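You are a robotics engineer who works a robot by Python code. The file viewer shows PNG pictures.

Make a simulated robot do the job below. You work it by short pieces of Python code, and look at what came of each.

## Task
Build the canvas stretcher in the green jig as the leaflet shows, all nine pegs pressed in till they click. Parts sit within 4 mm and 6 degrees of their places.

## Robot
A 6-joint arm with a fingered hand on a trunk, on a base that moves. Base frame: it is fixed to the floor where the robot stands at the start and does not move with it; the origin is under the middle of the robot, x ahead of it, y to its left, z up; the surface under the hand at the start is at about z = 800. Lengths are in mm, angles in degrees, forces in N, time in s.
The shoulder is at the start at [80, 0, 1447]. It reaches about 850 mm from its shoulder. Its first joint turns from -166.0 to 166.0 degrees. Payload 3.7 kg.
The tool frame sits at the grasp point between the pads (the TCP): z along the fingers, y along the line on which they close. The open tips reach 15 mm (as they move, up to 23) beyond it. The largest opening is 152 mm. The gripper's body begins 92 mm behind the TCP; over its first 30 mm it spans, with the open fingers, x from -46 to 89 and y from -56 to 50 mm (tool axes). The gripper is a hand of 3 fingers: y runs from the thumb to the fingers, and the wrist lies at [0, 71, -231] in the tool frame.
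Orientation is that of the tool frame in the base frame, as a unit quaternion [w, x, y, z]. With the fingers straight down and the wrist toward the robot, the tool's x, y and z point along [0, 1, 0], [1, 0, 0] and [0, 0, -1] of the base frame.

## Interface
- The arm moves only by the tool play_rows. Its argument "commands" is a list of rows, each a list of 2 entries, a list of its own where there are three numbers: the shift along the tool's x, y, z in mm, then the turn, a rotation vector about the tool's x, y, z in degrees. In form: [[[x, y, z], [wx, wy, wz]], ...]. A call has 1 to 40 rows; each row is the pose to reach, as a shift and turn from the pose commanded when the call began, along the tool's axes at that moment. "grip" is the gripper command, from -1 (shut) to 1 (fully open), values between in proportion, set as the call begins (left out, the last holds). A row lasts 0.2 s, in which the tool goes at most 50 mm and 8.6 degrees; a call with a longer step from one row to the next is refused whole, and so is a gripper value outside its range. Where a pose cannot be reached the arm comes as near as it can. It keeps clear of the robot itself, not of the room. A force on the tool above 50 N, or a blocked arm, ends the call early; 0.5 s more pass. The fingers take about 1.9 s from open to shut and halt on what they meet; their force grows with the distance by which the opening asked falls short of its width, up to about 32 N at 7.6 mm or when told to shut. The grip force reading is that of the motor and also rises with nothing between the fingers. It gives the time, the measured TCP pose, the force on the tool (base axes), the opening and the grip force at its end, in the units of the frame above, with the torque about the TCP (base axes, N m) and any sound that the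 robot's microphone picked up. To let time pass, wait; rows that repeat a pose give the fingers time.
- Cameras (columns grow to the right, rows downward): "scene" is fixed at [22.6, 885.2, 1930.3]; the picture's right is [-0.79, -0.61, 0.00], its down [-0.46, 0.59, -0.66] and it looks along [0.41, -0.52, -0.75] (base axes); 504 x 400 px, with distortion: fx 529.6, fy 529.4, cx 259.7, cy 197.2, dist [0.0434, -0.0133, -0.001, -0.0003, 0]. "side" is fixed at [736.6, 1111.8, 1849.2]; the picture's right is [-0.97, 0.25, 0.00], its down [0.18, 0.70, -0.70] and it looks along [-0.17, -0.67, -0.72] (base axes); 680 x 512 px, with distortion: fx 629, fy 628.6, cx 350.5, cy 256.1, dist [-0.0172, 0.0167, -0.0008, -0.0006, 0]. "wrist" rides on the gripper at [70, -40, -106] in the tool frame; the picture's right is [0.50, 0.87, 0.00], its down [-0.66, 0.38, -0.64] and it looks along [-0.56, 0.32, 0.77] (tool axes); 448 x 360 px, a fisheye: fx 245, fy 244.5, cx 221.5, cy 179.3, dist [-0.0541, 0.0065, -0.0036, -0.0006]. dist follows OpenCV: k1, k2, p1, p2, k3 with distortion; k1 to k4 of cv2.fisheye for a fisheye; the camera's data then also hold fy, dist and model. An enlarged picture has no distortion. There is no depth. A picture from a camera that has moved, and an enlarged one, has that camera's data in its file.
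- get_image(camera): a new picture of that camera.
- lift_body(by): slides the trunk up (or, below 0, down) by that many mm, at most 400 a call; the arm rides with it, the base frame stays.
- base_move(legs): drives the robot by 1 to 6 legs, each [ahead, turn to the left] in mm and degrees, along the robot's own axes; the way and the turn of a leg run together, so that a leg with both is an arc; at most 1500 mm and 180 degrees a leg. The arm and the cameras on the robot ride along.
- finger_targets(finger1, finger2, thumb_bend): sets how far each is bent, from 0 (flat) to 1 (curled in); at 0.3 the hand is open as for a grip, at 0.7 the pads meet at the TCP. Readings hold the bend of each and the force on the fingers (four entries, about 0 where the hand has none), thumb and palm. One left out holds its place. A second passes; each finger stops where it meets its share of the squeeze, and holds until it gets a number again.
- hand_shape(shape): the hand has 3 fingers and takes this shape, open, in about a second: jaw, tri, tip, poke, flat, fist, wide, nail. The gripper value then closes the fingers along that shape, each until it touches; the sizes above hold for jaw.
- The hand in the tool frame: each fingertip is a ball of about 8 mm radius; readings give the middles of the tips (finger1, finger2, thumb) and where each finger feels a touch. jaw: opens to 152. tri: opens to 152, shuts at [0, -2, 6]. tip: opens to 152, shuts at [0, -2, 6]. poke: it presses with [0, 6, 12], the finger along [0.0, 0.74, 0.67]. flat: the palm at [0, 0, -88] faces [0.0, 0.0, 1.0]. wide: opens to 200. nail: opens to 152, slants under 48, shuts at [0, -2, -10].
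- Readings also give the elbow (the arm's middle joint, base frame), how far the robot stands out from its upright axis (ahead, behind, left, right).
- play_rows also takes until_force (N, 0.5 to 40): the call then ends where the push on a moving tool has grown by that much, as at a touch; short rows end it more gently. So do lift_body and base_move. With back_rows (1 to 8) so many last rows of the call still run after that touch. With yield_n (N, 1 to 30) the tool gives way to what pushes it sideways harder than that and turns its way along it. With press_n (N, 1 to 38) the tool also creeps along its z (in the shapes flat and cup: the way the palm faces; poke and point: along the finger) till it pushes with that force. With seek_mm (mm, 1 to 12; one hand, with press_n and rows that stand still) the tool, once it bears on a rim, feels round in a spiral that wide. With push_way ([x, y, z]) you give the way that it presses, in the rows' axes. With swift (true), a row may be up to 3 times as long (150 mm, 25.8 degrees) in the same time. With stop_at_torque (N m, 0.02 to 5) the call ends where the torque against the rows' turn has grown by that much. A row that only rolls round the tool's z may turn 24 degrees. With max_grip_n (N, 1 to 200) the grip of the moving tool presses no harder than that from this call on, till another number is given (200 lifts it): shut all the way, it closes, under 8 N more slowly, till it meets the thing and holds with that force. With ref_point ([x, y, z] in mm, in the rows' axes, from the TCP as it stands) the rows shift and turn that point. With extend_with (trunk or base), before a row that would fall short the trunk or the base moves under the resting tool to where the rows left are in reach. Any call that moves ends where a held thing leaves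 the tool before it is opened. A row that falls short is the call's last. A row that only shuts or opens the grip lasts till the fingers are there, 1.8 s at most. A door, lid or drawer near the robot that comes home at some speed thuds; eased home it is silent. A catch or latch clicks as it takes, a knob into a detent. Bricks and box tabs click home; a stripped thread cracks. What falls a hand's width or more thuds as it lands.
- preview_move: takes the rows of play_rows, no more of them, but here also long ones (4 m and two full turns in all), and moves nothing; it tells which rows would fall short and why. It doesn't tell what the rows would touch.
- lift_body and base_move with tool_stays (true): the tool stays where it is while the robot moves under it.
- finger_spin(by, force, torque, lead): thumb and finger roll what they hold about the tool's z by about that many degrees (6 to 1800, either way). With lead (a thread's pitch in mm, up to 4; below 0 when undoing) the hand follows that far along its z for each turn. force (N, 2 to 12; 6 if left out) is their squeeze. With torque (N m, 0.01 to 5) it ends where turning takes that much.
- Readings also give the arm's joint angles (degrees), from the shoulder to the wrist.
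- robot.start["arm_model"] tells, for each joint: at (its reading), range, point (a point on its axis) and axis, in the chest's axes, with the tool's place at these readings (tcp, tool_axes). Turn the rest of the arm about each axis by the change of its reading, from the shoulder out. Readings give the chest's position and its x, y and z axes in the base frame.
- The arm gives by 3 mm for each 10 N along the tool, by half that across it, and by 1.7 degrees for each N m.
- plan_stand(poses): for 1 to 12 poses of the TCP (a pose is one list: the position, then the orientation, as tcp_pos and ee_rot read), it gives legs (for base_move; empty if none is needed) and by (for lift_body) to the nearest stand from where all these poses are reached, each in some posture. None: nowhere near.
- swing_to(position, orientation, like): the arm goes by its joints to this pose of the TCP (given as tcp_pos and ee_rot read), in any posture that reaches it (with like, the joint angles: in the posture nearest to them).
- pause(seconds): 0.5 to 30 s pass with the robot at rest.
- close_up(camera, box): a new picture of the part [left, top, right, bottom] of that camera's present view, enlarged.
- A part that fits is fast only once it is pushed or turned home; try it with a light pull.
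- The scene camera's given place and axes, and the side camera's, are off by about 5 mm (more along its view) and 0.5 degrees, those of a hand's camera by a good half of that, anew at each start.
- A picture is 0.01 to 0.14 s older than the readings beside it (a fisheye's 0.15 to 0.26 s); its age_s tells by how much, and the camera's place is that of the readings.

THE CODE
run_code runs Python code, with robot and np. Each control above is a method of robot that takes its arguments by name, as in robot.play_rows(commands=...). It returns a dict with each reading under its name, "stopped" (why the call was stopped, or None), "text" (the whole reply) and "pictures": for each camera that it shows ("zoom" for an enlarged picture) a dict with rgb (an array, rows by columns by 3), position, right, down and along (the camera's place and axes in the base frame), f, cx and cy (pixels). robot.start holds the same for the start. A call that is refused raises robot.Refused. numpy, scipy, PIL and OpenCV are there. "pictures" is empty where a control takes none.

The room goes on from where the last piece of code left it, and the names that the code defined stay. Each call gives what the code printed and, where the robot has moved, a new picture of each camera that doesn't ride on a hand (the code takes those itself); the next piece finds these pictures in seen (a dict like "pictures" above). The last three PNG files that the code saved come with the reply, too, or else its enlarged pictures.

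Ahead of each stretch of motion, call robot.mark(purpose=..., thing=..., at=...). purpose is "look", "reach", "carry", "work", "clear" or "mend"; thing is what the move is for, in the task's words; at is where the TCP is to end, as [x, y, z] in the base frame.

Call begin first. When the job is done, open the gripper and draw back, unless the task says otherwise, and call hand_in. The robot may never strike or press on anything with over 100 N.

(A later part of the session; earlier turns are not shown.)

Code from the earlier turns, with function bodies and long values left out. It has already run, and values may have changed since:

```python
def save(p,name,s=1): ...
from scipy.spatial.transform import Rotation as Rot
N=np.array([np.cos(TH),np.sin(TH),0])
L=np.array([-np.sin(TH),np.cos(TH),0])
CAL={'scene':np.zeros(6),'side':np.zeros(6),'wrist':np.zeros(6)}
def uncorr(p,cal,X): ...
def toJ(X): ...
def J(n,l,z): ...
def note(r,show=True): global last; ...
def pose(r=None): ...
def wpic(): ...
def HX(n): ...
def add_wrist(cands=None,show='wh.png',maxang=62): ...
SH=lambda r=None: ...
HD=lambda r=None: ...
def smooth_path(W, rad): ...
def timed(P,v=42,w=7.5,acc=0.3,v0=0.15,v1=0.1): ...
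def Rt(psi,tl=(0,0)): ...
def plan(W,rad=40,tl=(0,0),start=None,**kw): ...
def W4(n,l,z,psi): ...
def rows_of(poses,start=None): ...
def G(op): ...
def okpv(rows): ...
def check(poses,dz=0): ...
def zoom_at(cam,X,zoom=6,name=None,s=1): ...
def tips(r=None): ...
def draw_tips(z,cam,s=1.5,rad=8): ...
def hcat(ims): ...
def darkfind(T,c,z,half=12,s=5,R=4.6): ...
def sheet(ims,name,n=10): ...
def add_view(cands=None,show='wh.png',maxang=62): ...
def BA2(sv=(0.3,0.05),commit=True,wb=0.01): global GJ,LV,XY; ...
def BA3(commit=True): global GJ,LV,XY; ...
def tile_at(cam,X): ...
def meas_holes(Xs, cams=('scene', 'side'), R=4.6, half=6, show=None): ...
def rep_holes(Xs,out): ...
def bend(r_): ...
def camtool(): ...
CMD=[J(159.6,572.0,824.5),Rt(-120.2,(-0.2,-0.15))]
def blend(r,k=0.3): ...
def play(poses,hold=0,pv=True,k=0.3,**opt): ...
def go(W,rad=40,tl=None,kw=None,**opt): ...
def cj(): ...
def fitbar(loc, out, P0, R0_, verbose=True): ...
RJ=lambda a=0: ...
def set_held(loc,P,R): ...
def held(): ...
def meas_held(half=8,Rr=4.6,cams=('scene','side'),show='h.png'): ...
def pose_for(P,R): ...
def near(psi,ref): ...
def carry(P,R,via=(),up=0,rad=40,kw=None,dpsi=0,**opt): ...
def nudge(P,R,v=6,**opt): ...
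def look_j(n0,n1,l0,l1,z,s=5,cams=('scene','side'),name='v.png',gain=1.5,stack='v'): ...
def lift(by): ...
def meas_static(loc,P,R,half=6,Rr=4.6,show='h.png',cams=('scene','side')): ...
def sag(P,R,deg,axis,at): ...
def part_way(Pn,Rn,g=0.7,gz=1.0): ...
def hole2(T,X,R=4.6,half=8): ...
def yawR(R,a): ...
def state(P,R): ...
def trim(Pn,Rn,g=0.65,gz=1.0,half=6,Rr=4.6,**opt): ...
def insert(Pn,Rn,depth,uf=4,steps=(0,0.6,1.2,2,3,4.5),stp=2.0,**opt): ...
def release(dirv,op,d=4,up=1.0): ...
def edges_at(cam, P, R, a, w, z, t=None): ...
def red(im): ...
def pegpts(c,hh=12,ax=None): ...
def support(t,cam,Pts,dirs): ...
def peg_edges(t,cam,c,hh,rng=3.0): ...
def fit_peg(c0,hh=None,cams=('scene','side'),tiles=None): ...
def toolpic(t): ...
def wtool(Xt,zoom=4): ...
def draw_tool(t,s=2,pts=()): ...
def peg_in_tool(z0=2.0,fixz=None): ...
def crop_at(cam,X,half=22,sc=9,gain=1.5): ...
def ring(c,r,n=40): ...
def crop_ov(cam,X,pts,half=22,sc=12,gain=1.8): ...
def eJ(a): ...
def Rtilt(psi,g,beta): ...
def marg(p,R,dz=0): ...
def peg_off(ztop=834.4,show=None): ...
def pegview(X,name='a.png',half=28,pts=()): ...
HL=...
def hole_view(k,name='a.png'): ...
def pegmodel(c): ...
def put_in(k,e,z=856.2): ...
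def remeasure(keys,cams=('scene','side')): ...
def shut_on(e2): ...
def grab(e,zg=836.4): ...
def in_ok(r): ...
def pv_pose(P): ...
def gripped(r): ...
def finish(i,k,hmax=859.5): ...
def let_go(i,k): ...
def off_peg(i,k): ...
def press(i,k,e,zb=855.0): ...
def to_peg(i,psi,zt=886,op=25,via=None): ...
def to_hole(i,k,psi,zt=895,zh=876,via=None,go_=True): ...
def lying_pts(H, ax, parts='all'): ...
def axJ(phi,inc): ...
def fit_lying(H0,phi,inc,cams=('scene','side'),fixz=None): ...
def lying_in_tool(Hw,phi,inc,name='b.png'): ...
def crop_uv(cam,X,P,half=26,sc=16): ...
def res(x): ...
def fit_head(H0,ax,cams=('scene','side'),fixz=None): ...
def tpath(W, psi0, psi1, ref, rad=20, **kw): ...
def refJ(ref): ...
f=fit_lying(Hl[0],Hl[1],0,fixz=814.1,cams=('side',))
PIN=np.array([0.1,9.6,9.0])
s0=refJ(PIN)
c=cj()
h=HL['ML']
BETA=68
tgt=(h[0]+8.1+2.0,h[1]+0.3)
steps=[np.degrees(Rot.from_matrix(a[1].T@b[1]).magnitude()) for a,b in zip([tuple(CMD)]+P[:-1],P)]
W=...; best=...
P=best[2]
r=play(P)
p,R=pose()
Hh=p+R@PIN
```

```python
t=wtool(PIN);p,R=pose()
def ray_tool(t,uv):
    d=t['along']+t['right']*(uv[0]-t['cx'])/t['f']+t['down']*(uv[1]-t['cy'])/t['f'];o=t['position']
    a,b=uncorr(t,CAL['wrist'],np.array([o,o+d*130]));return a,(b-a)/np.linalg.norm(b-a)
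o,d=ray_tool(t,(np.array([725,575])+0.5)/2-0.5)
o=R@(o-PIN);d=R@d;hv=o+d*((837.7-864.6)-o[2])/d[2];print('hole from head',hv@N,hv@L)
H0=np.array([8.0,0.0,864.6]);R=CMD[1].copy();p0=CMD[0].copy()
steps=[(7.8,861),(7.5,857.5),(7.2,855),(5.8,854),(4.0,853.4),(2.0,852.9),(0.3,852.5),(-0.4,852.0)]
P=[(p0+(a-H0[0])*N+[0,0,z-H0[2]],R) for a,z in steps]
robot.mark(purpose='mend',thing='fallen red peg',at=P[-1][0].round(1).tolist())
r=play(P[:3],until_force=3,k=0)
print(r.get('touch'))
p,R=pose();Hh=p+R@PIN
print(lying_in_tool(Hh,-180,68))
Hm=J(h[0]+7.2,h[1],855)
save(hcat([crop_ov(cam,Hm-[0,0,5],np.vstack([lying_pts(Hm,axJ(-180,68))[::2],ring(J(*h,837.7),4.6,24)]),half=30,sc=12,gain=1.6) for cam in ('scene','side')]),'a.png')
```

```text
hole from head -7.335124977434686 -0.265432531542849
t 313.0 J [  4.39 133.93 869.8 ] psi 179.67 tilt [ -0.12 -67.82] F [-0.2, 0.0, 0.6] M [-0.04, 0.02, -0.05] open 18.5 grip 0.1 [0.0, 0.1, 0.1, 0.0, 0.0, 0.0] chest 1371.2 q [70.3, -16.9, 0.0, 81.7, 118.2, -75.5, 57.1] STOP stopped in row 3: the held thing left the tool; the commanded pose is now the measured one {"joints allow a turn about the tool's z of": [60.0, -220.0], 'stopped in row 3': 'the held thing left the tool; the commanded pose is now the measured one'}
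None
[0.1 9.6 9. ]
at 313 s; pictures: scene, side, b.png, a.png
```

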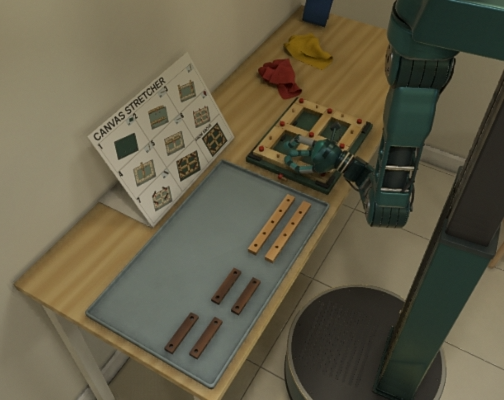

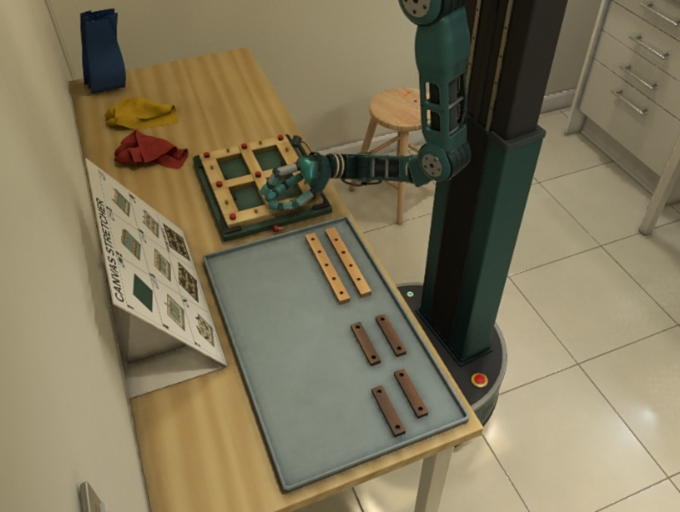

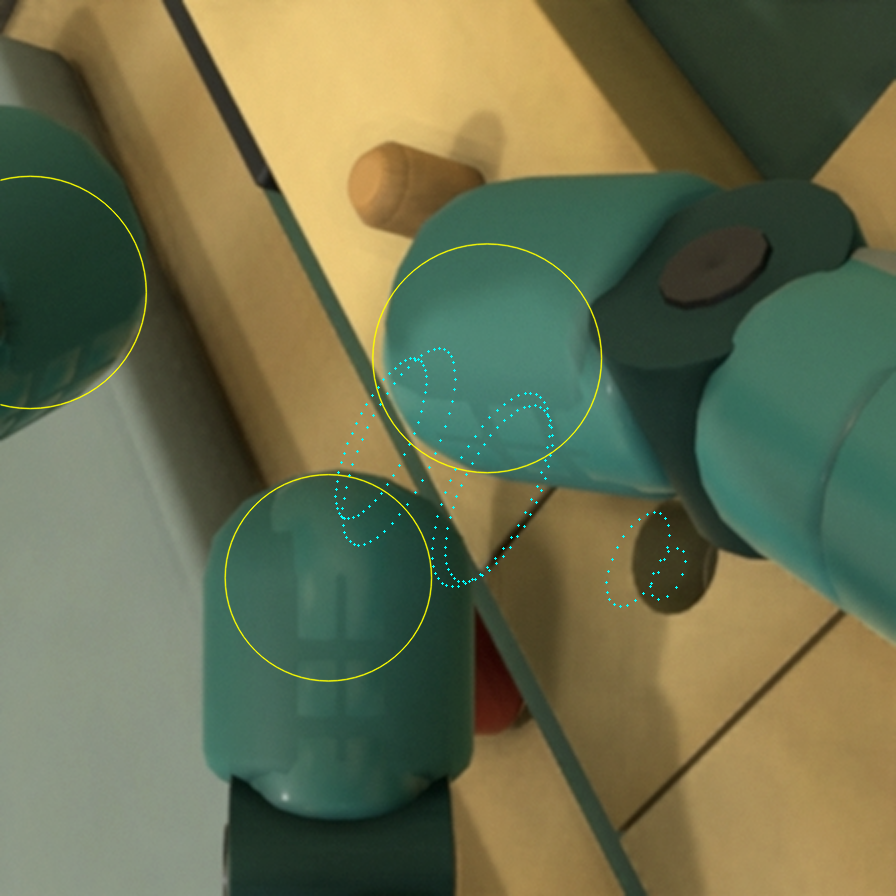

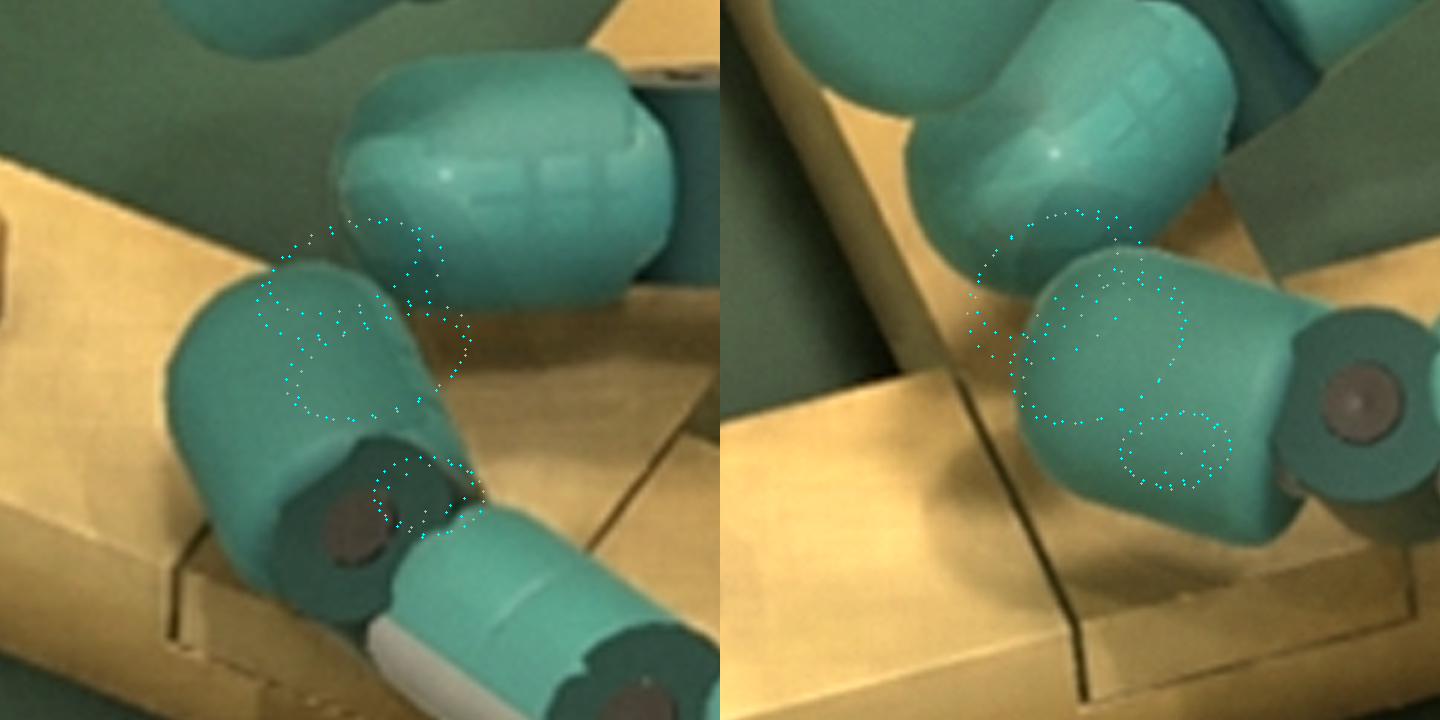

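```python
print(last['text'])
X=J(5,190,808)
save(hcat([crop_ov(cam,X,[],half=50,sc=9,gain=1.8) for cam in ('scene','side')]),'a.png')
look_j(-60,260,120,260,808,s=3.2,name='c.png',stack='h')
```

```text
time: 313.0
tcp_pos: [626.9, -51.2, 869.8]
ee_rot: [-0.421, 0.624, -0.547, 0.366]
contact_force: [-0.2, 0.0, 0.6]
moment: [-0.04, 0.02, -0.05]
opening: 18.5
finger_force: 0.1
shape: fingers
bend: [0.68, 0.67, 0.61]
finger forces: [0.0, 0.1, 0.1, 0.0, 0.0, 0.0]
fingertips: [[11.8, 5.8, 5.5], [-11.6, 6.7, 6.3], [-0.1, -23.9, 6.8]]
joint angles: [70.3, -16.9, 0.0, 81.7, 118.2, -75.5, 57.1]
elbow: [266.4, 100.5, 1036.1]
joints allow a turn about the tool's z of: [60.0, -220.0]
trunk travel left (down, up): [-732.0, 108.0]
robot x, y, heading: [223.7, 26.9, 14.0]
stands out: [399.0, 268.0, 304.0, 304.0]
chest position: [224.5, 27.2, 1371.2]
chest axes: [[0.97, 0.2432, 0.0], [-0.2432, 0.97, -0.0001], [-0.0001, 0.0001, 1.0]]
stopped in row 3: the held thing left the tool; the commanded pose is now the measured one
at 313 s; pictures: a.png, c.png
```

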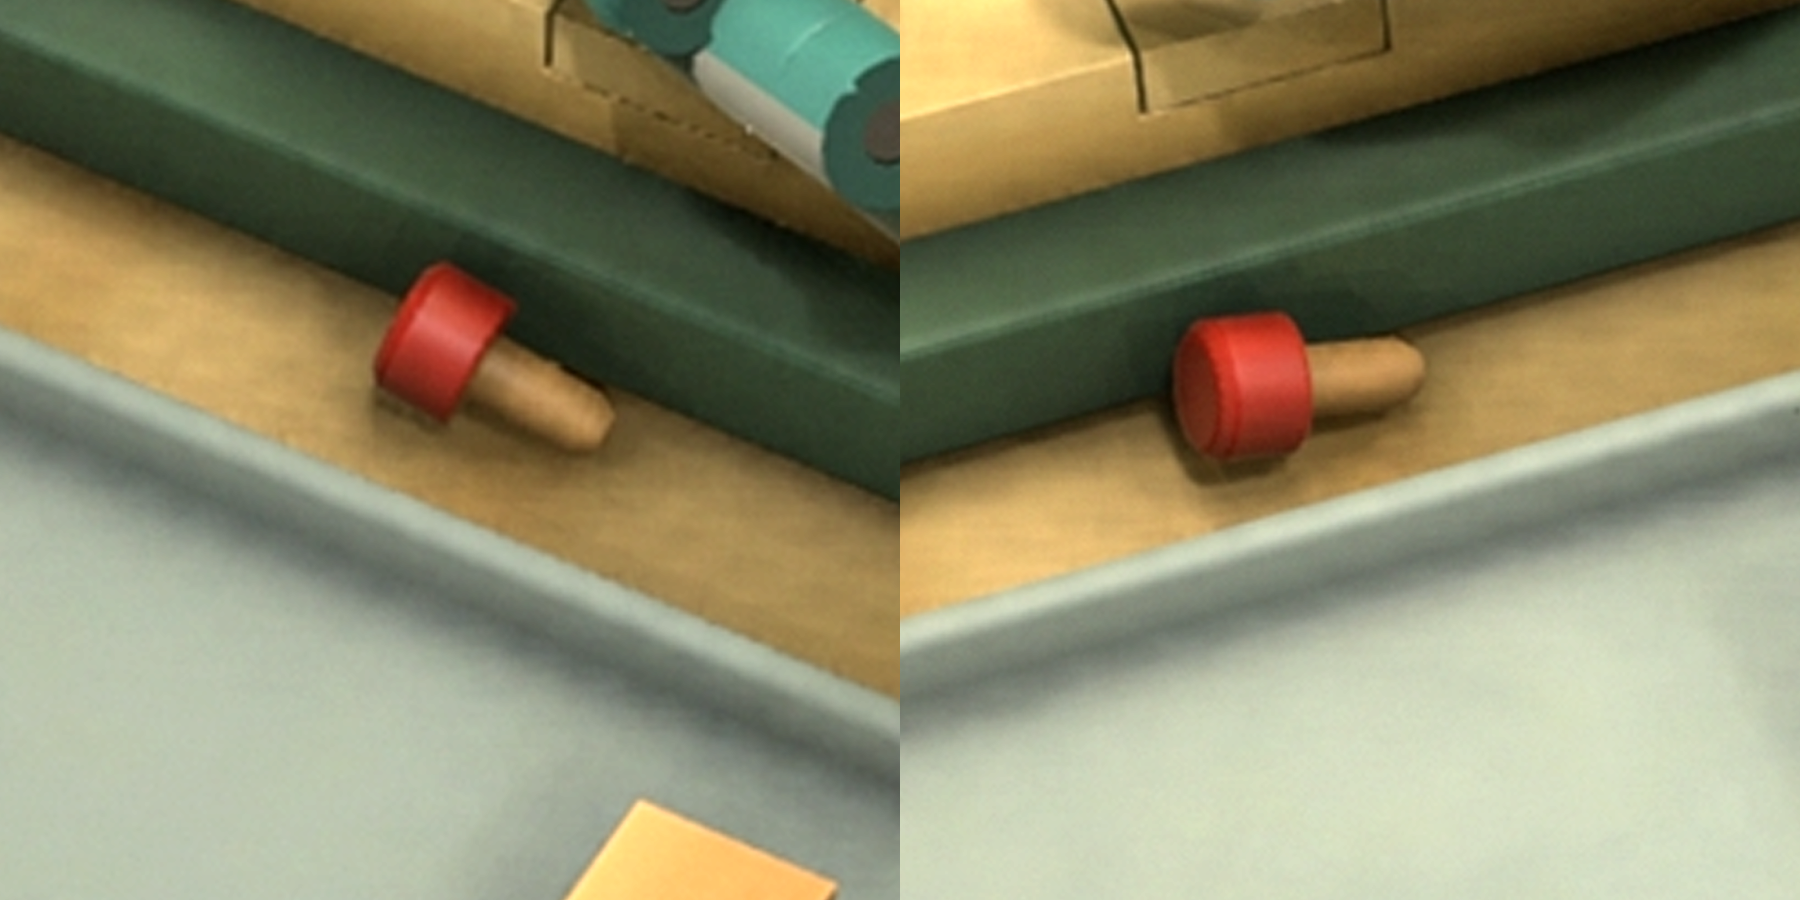

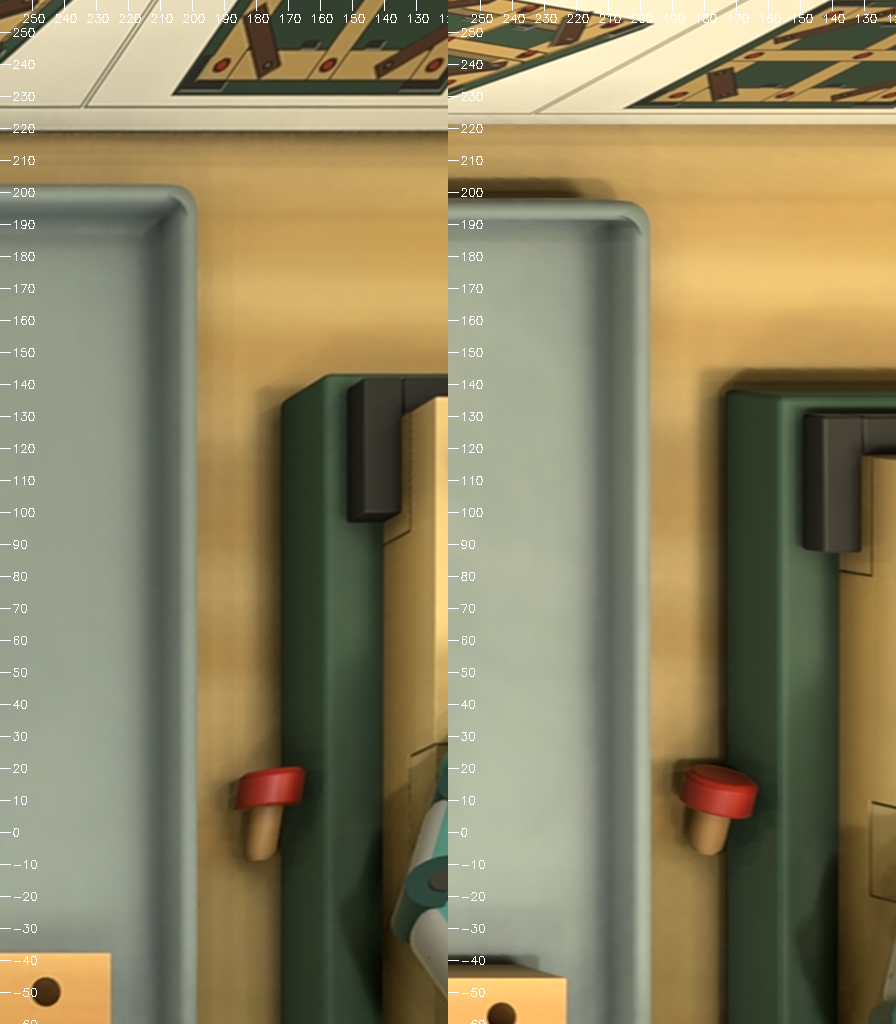

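```python
Hf=fit_lying(J(13,177,808.5),172,10);print(toJ(Hf[0]).round(2),Hf[1:])
from scipy.spatial.transform import Slerp
def spath(K,ref,rad=15,v=35,w=7.0,acc=0.3,v0=0.15,v1=0.1):
    # K: key poses (J position of tool point ref, R); first is the start. Corners are rounded.
    ref=np.array(ref,float);ang=np.r_[0,np.cumsum([np.degrees(Rot.from_matrix(a[1].T@b[1]).magnitude()) for a,b in zip(K[:-1],K[1:])])]+np.arange(len(K))*1e-4
    sl=Slerp(ang,Rot.from_matrix([k[1] for k in K]))
    P=timed(smooth_path([np.r_[J(*k[0]),a] for k,a in zip(K,ang)],rad),v=v,w=w,acc=acc,v0=v0,v1=v1);out=[]
    for q in P:
        R=sl(np.clip(q[3],ang[0],ang[-1])).as_matrix();out.append((q[:3]-R@ref,R))
    return out
PUSH=np.array([-32*0.866,16,6.]);RP=Rtilt(-120,-60,40)
print(refJ(PUSH))
for n_ in (-30,20,80,130,160):
    m,q=marg(J(n_,186,812)-RP@PUSH,RP);print(n_,round(m),q.round(0))
s0=refJ(PUSH)
K=[(s0,CMD[1].copy()),(s0+[0,2,18],CMD[1].copy()),((-22,187,862),RP),((-28,187,822),RP)]
P=spath(K,PUSH,rad=[(8,10),(15,25)]);print(len(P),check(P));print(pv_pose(P+[(J(160,186,812)-RP@PUSH,RP)])[1])
for p,R in P: print(toJ(p+R@PUSH).round(0),[toJ(p+R@np.array(x))[[0,1,2]].round(0).tolist() for x in ([12,7,6],[0,-24,6],[42,30,-28],[-54,36,-28],[0,45,-88],[70,-40,-106])])
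```

```text
[ 13.05 176.97 809.21] (np.float64(185.58614665945598), np.float64(17.998356313005264), 0.057591169048282015, ['scene', 'side'])
[  3.99923542 161.70620501 852.8244512 ]
-30 27 [ 58. -17.   0. 105.  68. -88.  52.]
20 36 [ 48. -12.   0. 101.  67. -79.  57.]
80 43 [ 39.  -4.   0.  93.  67. -72.  60.]
130 48 [ 35.   4.   0.  85.  66. -67.  61.]
160 47 [ 32.   8.   0.  79.  66. -64.  61.]
13 [40.6, 39.7, 37.6, 35.3, 33.2, 31.4, 29.7, 28.2, 27.0, 26.0, 25.6, 26.4, 26.8]
every row is in reach
fingertips at the last pose, as now bent (base frame): [[805.0, 15.0, 838.0], [788.0, 23.0, 824.0], [805.0, 48.0, 841.0]]
[  4. 163. 863.] [[7.0, 123.0, 871.0], [19.0, 135.0, 900.0], [-33.0, 93.0, 863.0], [-35.0, 189.0, 857.0], [-94.0, 135.0, 872.0], [-79.0, 65.0, 957.0]]
[  2. 165. 868.] [[7.0, 126.0, 878.0], [19.0, 140.0, 906.0], [-32.0, 94.0, 872.0], [-38.0, 190.0, 862.0], [-94.0, 134.0, 881.0], [-74.0, 69.0, 969.0]]
[ -0. 167. 869.] [[8.0, 129.0, 882.0], [20.0, 146.0, 908.0], [-30.0, 95.0, 880.0], [-42.0, 189.0, 863.0], [-94.0, 132.0, 888.0], [-67.0, 76.0, 980.0]]
[ -3. 170. 869.] [[8.0, 134.0, 884.0], [20.0, 153.0, 908.0], [-27.0, 97.0, 888.0], [-46.0, 188.0, 863.0], [-93.0, 131.0, 895.0], [-58.0, 85.0, 991.0]]
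[ -5. 172. 868.] [[8.0, 139.0, 886.0], [20.0, 161.0, 907.0], [-24.0, 100.0, 894.0], [-50.0, 187.0, 862.0], [-92.0, 130.0, 902.0], [-50.0, 95.0, 999.0]]
[ -8. 175. 867.] [[9.0, 144.0, 887.0], [20.0, 169.0, 906.0], [-21.0, 104.0, 900.0], [-54.0, 186.0, 862.0], [-90.0, 131.0, 909.0], [-42.0, 107.0, 1007.0]]
[-11. 177. 866.] [[9.0, 149.0, 888.0], [19.0, 177.0, 904.0], [-17.0, 110.0, 906.0], [-57.0, 185.0, 863.0], [-88.0, 132.0, 916.0], [-34.0, 121.0, 1013.0]]
[-14. 180. 864.] [[9.0, 155.0, 888.0], [18.0, 185.0, 901.0], [-14.0, 116.0, 911.0], [-61.0, 184.0, 863.0], [-85.0, 134.0, 922.0], [-26.0, 136.0, 1017.0]]
[-17. 182. 862.] [[9.0, 161.0, 887.0], [16.0, 192.0, 896.0], [-10.0, 123.0, 914.0], [-64.0, 184.0, 862.0], [-82.0, 138.0, 927.0], [-20.0, 151.0, 1018.0]]
[-20. 184. 857.] [[8.0, 168.0, 882.0], [14.0, 200.0, 889.0], [-7.0, 131.0, 914.0], [-67.0, 183.0, 860.0], [-80.0, 142.0, 929.0], [-14.0, 168.0, 1015.0]]
[-24. 186. 848.] [[6.0, 173.0, 873.0], [10.0, 206.0, 877.0], [-6.0, 138.0, 907.0], [-71.0, 183.0, 852.0], [-78.0, 147.0, 925.0], [-11.0, 183.0, 1006.0]]
[-27. 187. 830.] [[3.0, 175.0, 855.0], [7.0, 208.0, 859.0], [-8.0, 140.0, 891.0], [-74.0, 183.0, 835.0], [-80.0, 148.0, 909.0], [-12.0, 187.0, 989.0]]
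[-28. 187. 822.] [[2.0, 175.0, 847.0], [6.0, 208.0, 850.0], [-9.0, 140.0, 882.0], [-75.0, 183.0, 827.0], [-81.0, 148.0, 900.0], [-14.0, 187.0, 980.0]]
at 313 s; pictures: scene, side, 1735_zoom.png, 1736_zoom.png
```

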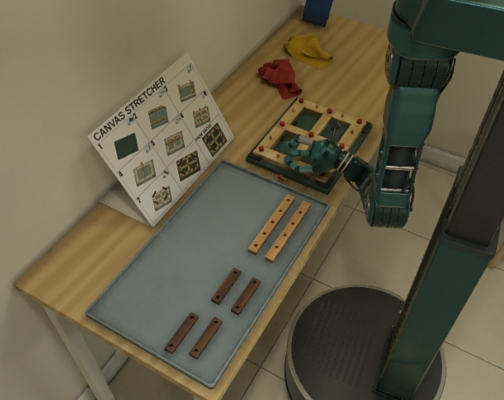

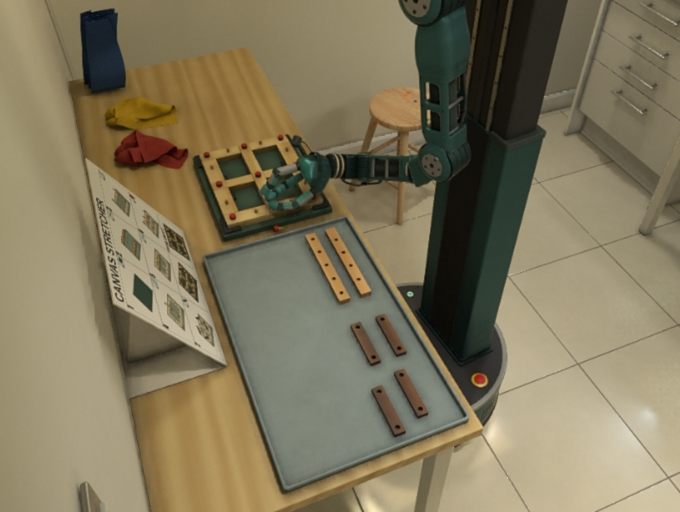

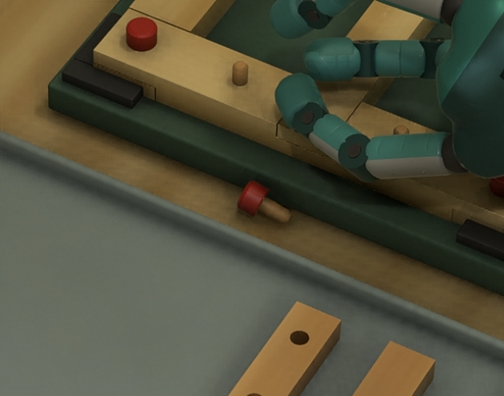

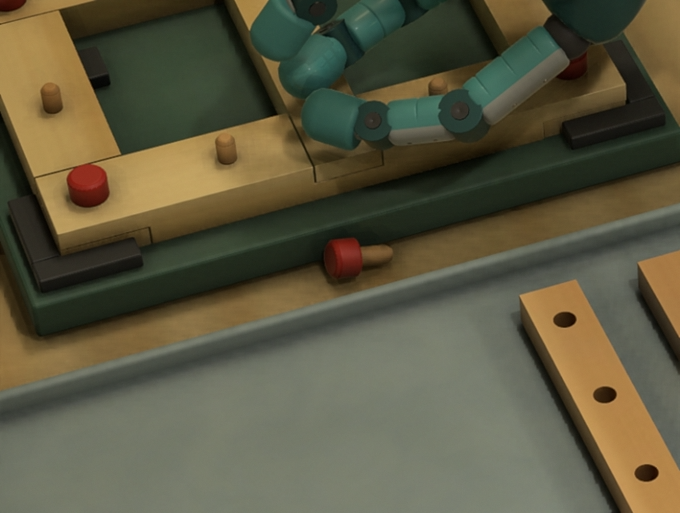

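```python
K=[(s0,CMD[1].copy()),(s0+[0,2,18],CMD[1].copy()),((-26,187,862),RP),((-30,187,828),RP)]
P=spath(K,PUSH,rad=[(8,10),(15,25)])
robot.mark(purpose='mend',thing='fallen red peg',at=P[-1][0].round(1).tolist())
r=play(P,max_grip_n=200)
r=note(robot.finger_targets(finger1=0.688,finger2=bend(32),thumb_bend=0.688))
print(r['fingertips'],r['bend']);print(np.array([toJ(t) for t in tips()]).round(1))
save(hcat([crop_ov(cam,J(-15,186,820),np.vstack([ring(x,1,8) for x in tips()]),half=60,sc=7,gain=1.8) for cam in ('scene','side')]),'a.png')
t=wtool(PUSH+[5,-3,10],zoom=2.5);save(draw_tool(t,2),'b.png')
```

```text
t 316.4 J [ -8.56 187.1  853.  ] psi -120.09 tilt [-1.000e-02 -4.033e+01] F [0.0, 0.0, 1.1] M [-0.03, 0.0, 0.04] open 18.5 grip 0.0 [0.1, 0.1, 0.1, 0.1, 0.1, 0.1] chest 1371.2 q [57.8, -17.8, 0.0, 109.0, 67.8, -89.0, 54.5] STOP None {"joints allow a turn about the tool's z of": [50.0, -180.0]}
   err [ 0.78  0.1  -0.17]
t 317.3 J [ -8.56 187.1  853.3 ] psi -120.21 tilt [-1.000e-02 -4.022e+01] F [0.8, -0.2, -0.1] M [0.0, 0.0, 0.0] open 6.8 grip 0.1 [0.1, 0.1, 0.0, 0.0, 0.0, 0.0] chest 1371.2 q [57.8, -17.8, 0.0, 109.1, 67.8, -89.0, 54.6] STOP None {'mean force': [0.04, -0.18, 0.09]}
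[[11.8, 5.8, 5.5], [-28.0, 16.9, 6.9], [-0.3, -12.0, 5.3]] [0.68, 0.57, 0.67]
[[ 5.000e-01  1.761e+02  8.538e+02]
 [-2.910e+01  1.866e+02  8.269e+02]
 [-7.000e-01  1.976e+02  8.530e+02]]
at 317 s; pictures: scene, side, a.png, b.png
```

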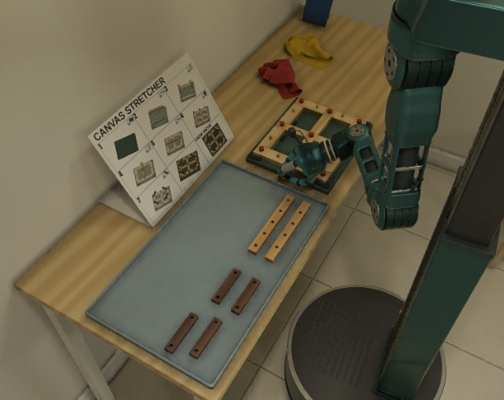

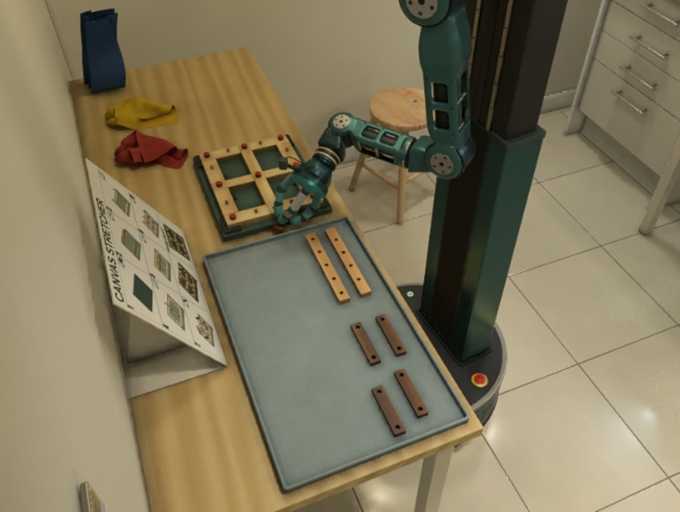

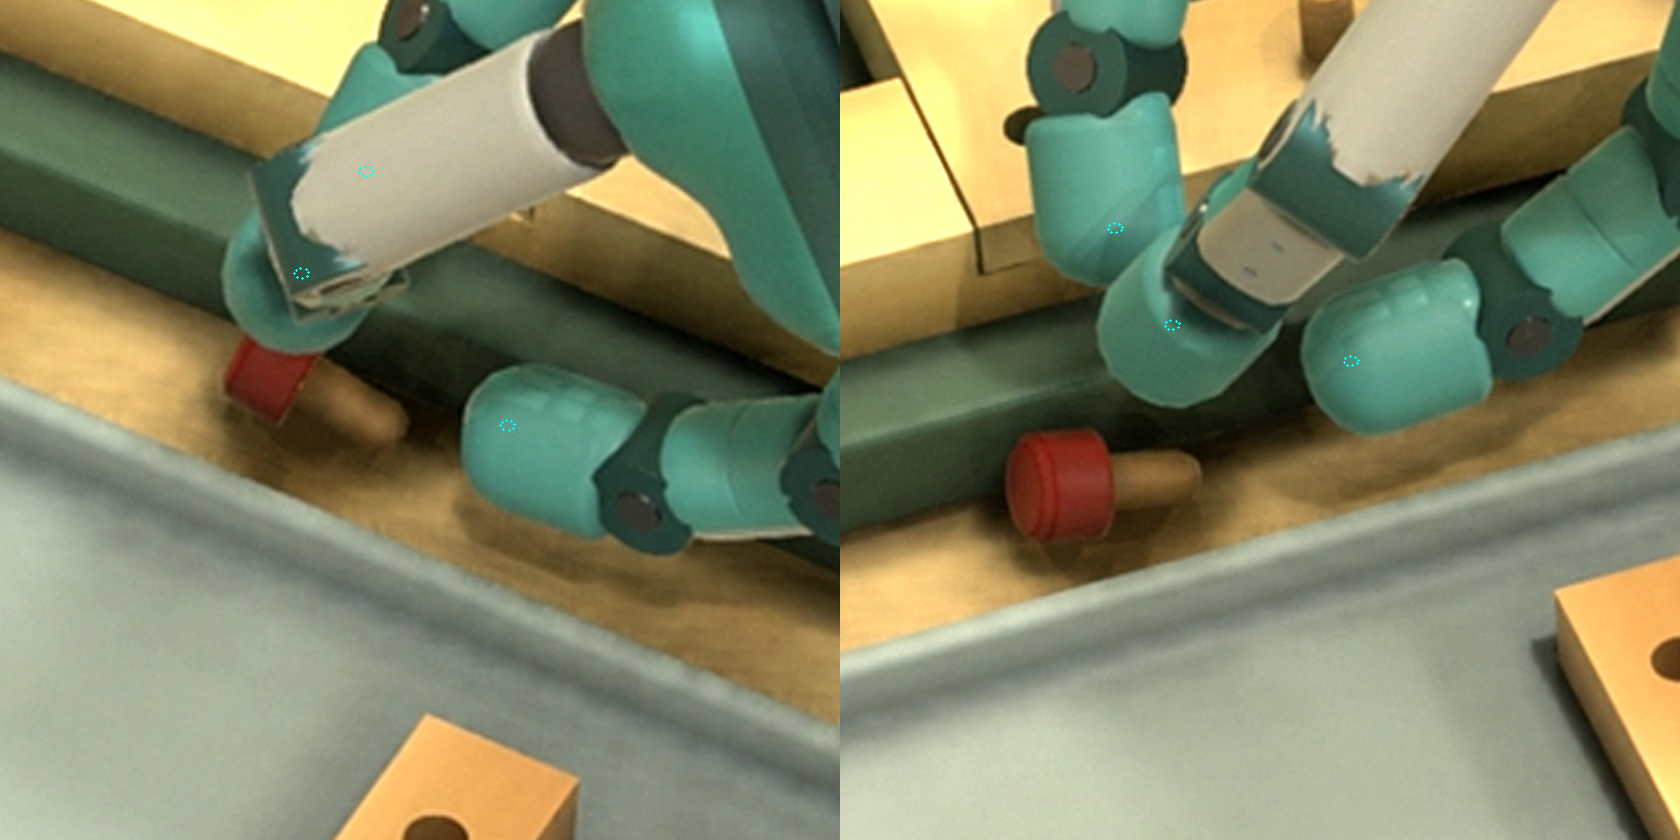

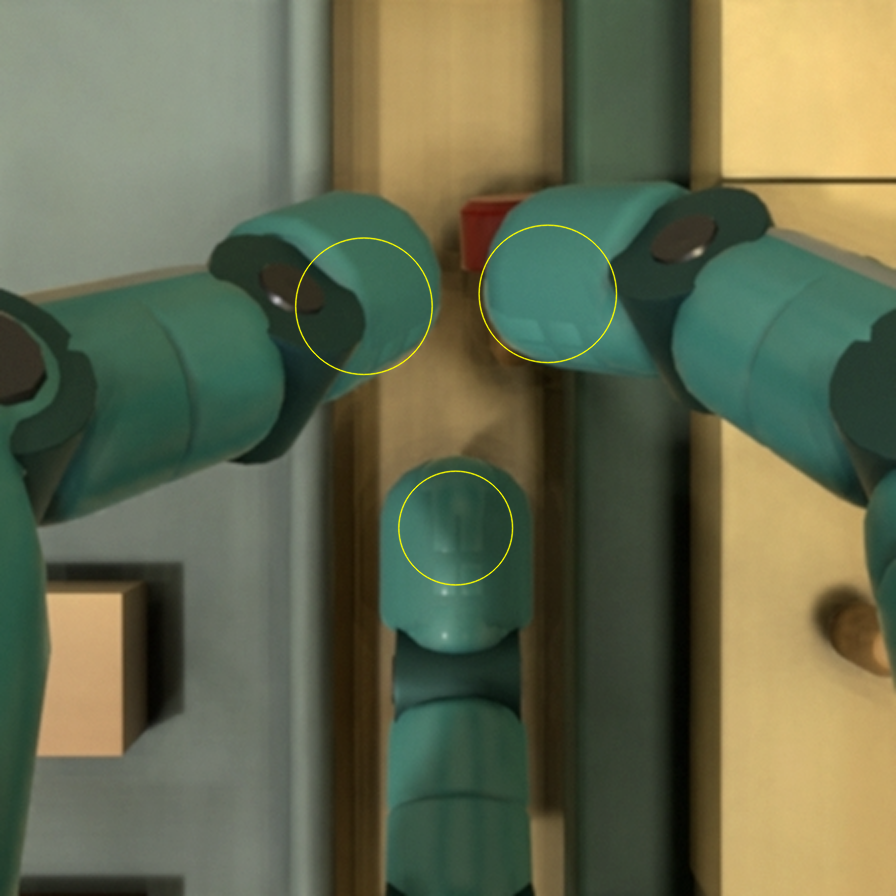

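```python
R=CMD[1].copy();p0=CMD[0].copy()-0.8*L
r=play([(p0-[0,0,d],R) for d in (4,8,11,13,14.5,16,17.5)],until_force=2.5,k=0)
print(r.get('touch'),np.array([toJ(t) for t in tips()]).round(1))
```

```text
t 319.1 J [ -8.54 186.49 834.7 ] psi -120.21 tilt [-1.000e-02 -4.022e+01] F [0.2, 0.0, 0.7] M [-0.01, 0.01, -0.06] open 6.8 grip 0.0 [0.0, 0.0, 0.0, 0.1, 0.0, 0.0] chest 1371.2 q [57.8, -17.4, 0.0, 105.0, 67.9, -87.7, 51.3] STOP None {"joints allow a turn about the tool's z of": [60.0, -180.0]}
   err [ 0.57  0.26 -0.92]
None [[ 6.000e-01  1.755e+02  8.352e+02]
 [-2.910e+01  1.860e+02  8.083e+02]
 [-7.000e-01  1.970e+02  8.344e+02]]
at 319 s; pictures: scene, side
```

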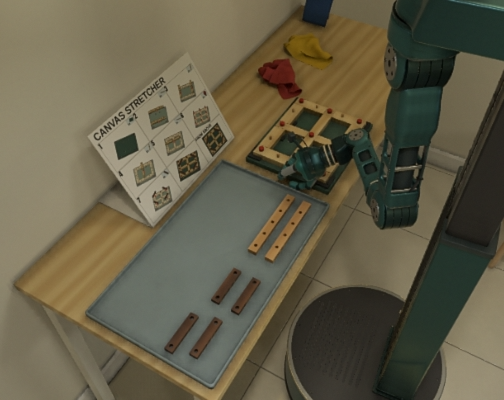

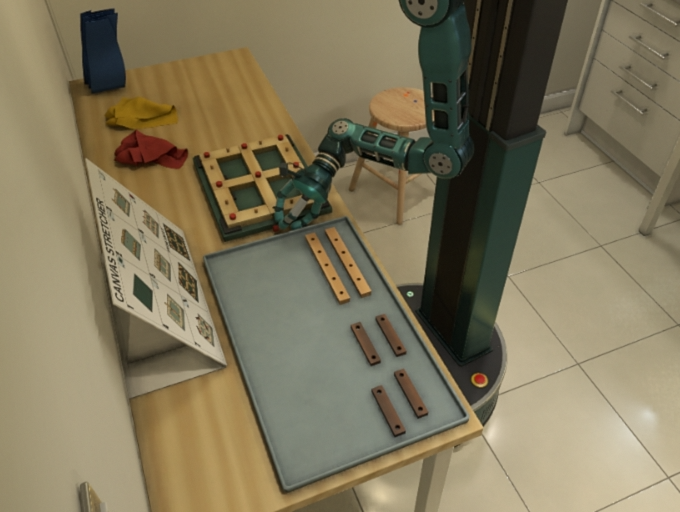

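```python
R=CMD[1].copy();p0=CMD[0].copy()+[0,0,0.5]
robot.mark(purpose='mend',thing='fallen red peg',at=(p0+180*N).round(1).tolist())
r=play([(p0+d*N,R) for d in np.arange(5,71,5)],until_force=5,k=0)
print(r.get('touch'),np.array([toJ(t) for t in tips()]).round(1))
X=tips()[1]+12*N
save(hcat([crop_ov(cam,X,np.vstack([ring(x,1,8) for x in tips()]),half=50,sc=8,gain=1.8) for cam in ('scene','side')]),'a.png')
t=wtool(PUSH+[12,-7,10],zoom=3);save(draw_tool(t,2),'b.png')
```

```text
t 322.3 J [ 61.42 186.53 838.4 ] psi -120.07 tilt [ -0.07 -40.16] F [0.4, 0.6, -0.2] M [-0.01, 0.0, 0.0] open 6.9 grip 0.1 [0.0, 0.1, 0.1, 0.0, 0.1, 0.0] chest 1371.2 q [44.6, -9.2, 0.0, 98.7, 67.2, -76.1, 58.1] STOP None {"joints allow a turn about the tool's z of": [70.0, -260.0]}
   err [0.53 0.3  2.28]
None [[ 70.5 175.6 838.9]
 [ 39.8 185.8 811.6]
 [ 69.2 197.1 838. ]]
at 322 s; pictures: scene, side, a.png, b.png
```

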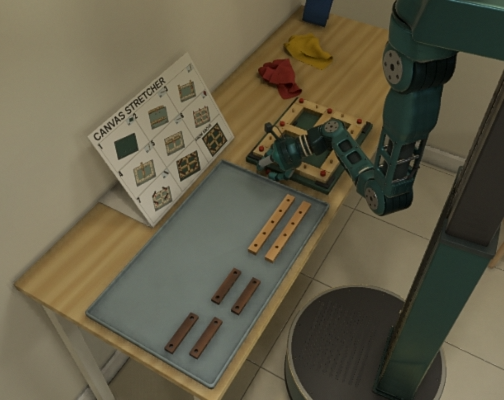

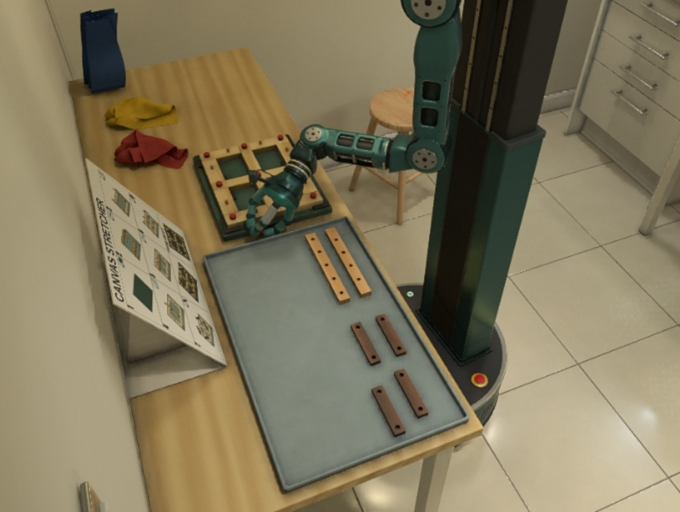

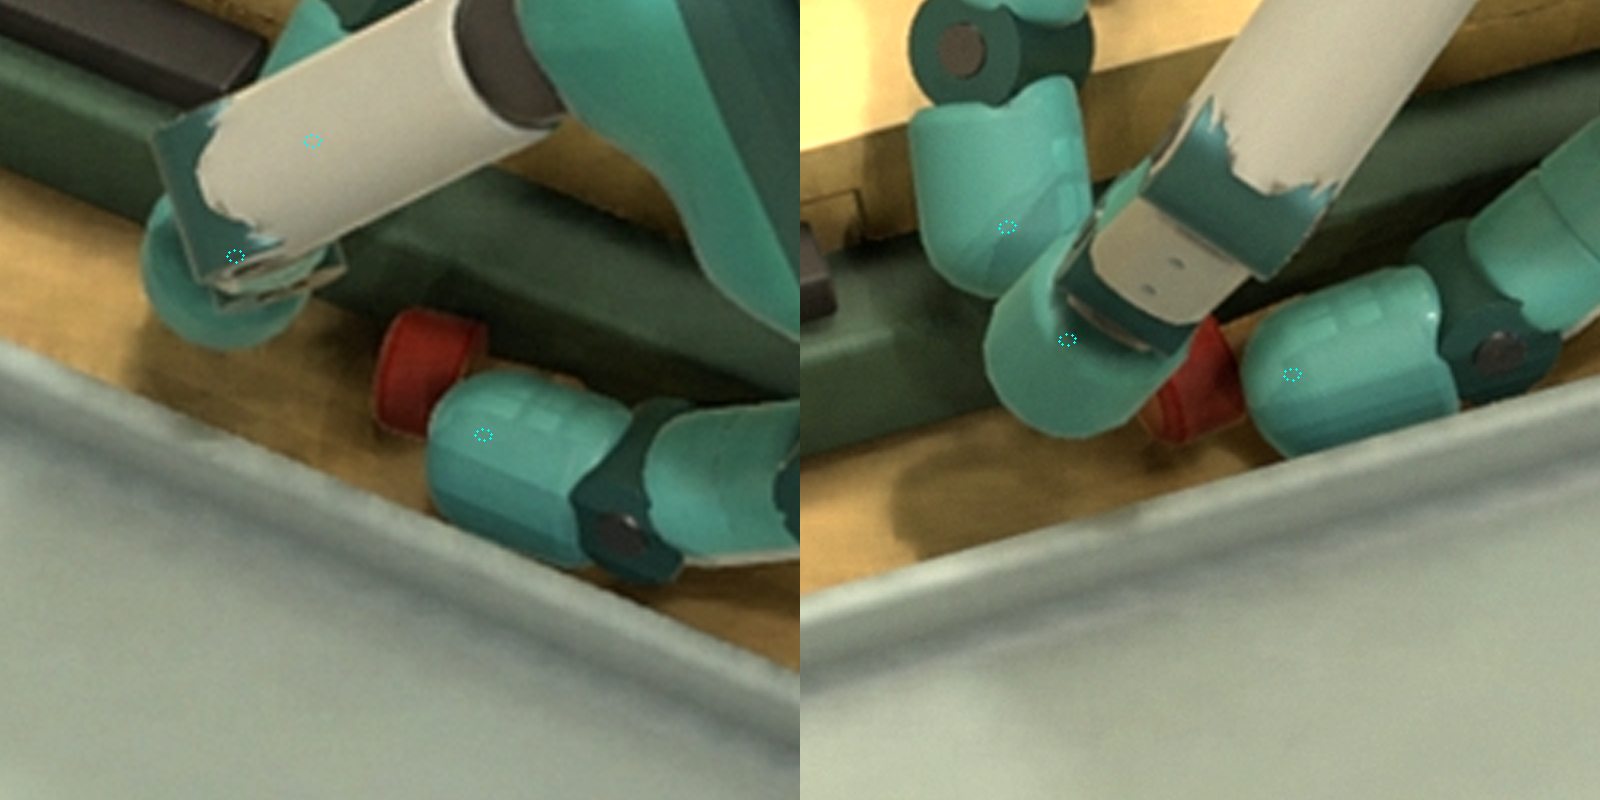

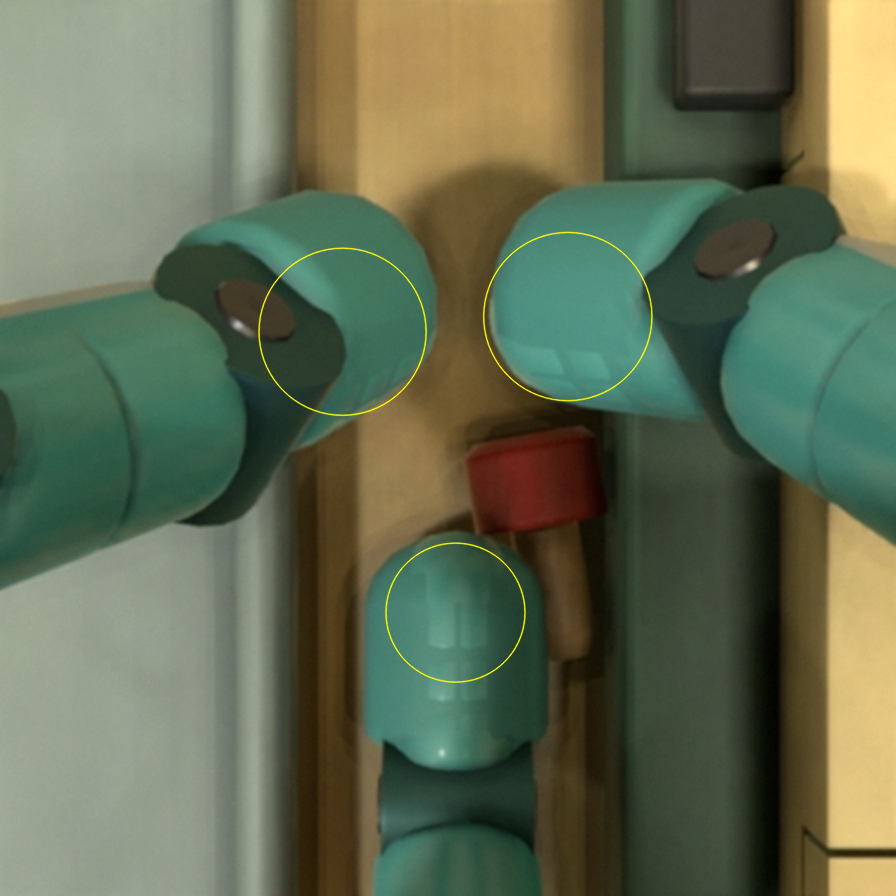

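```python
R=CMD[1].copy();p0=CMD[0].copy()-[0,0,0.7];n0=toJ(tips()[1])[0]
P=[(p0+(n_-n0)*N+dl*L,R) for n_,dl in [(x,0) for x in np.arange(n0+5,147,5)]+[(150,-1.5),(154,-3.5),(158,-5.5),(160.5,-6.5)]]
print(len(P))
r=play(P,until_force=5,k=0)
print(r.get('touch'),np.array([toJ(t) for t in tips()]).round(1))
X=tips()[1]+12*N
save(hcat([crop_ov(cam,X,np.vstack([ring(x,1,8) for x in tips()]),half=50,sc=8,gain=1.8) for cam in ('scene','side')]),'a.png')
t=wtool(PUSH+[12,-7,10],zoom=3);save(draw_tool(t,2),'b.png')
```

```text
25
t 327.8 J [182.86 179.96 835.4 ] psi -120.21 tilt [-1.000e-02 -4.022e+01] F [-0.9, -0.4, 0.5] M [0.03, 0.0, 0.01] open 6.9 grip 0.2 [0.1, 0.0, 0.0, 0.0, 0.0, 0.1] chest 1371.2 q [33.0, 9.0, 0.0, 77.8, 67.0, -64.3, 60.2] STOP None {"joints allow a turn about the tool's z of": [70.0, -270.0]}
   err [ 1.26  0.23 -0.02]
None [[192.  169.  835.9]
 [162.3 180.3 809.3]
 [190.7 190.5 835.1]]
at 328 s; pictures: scene, side, a.png, b.png
```

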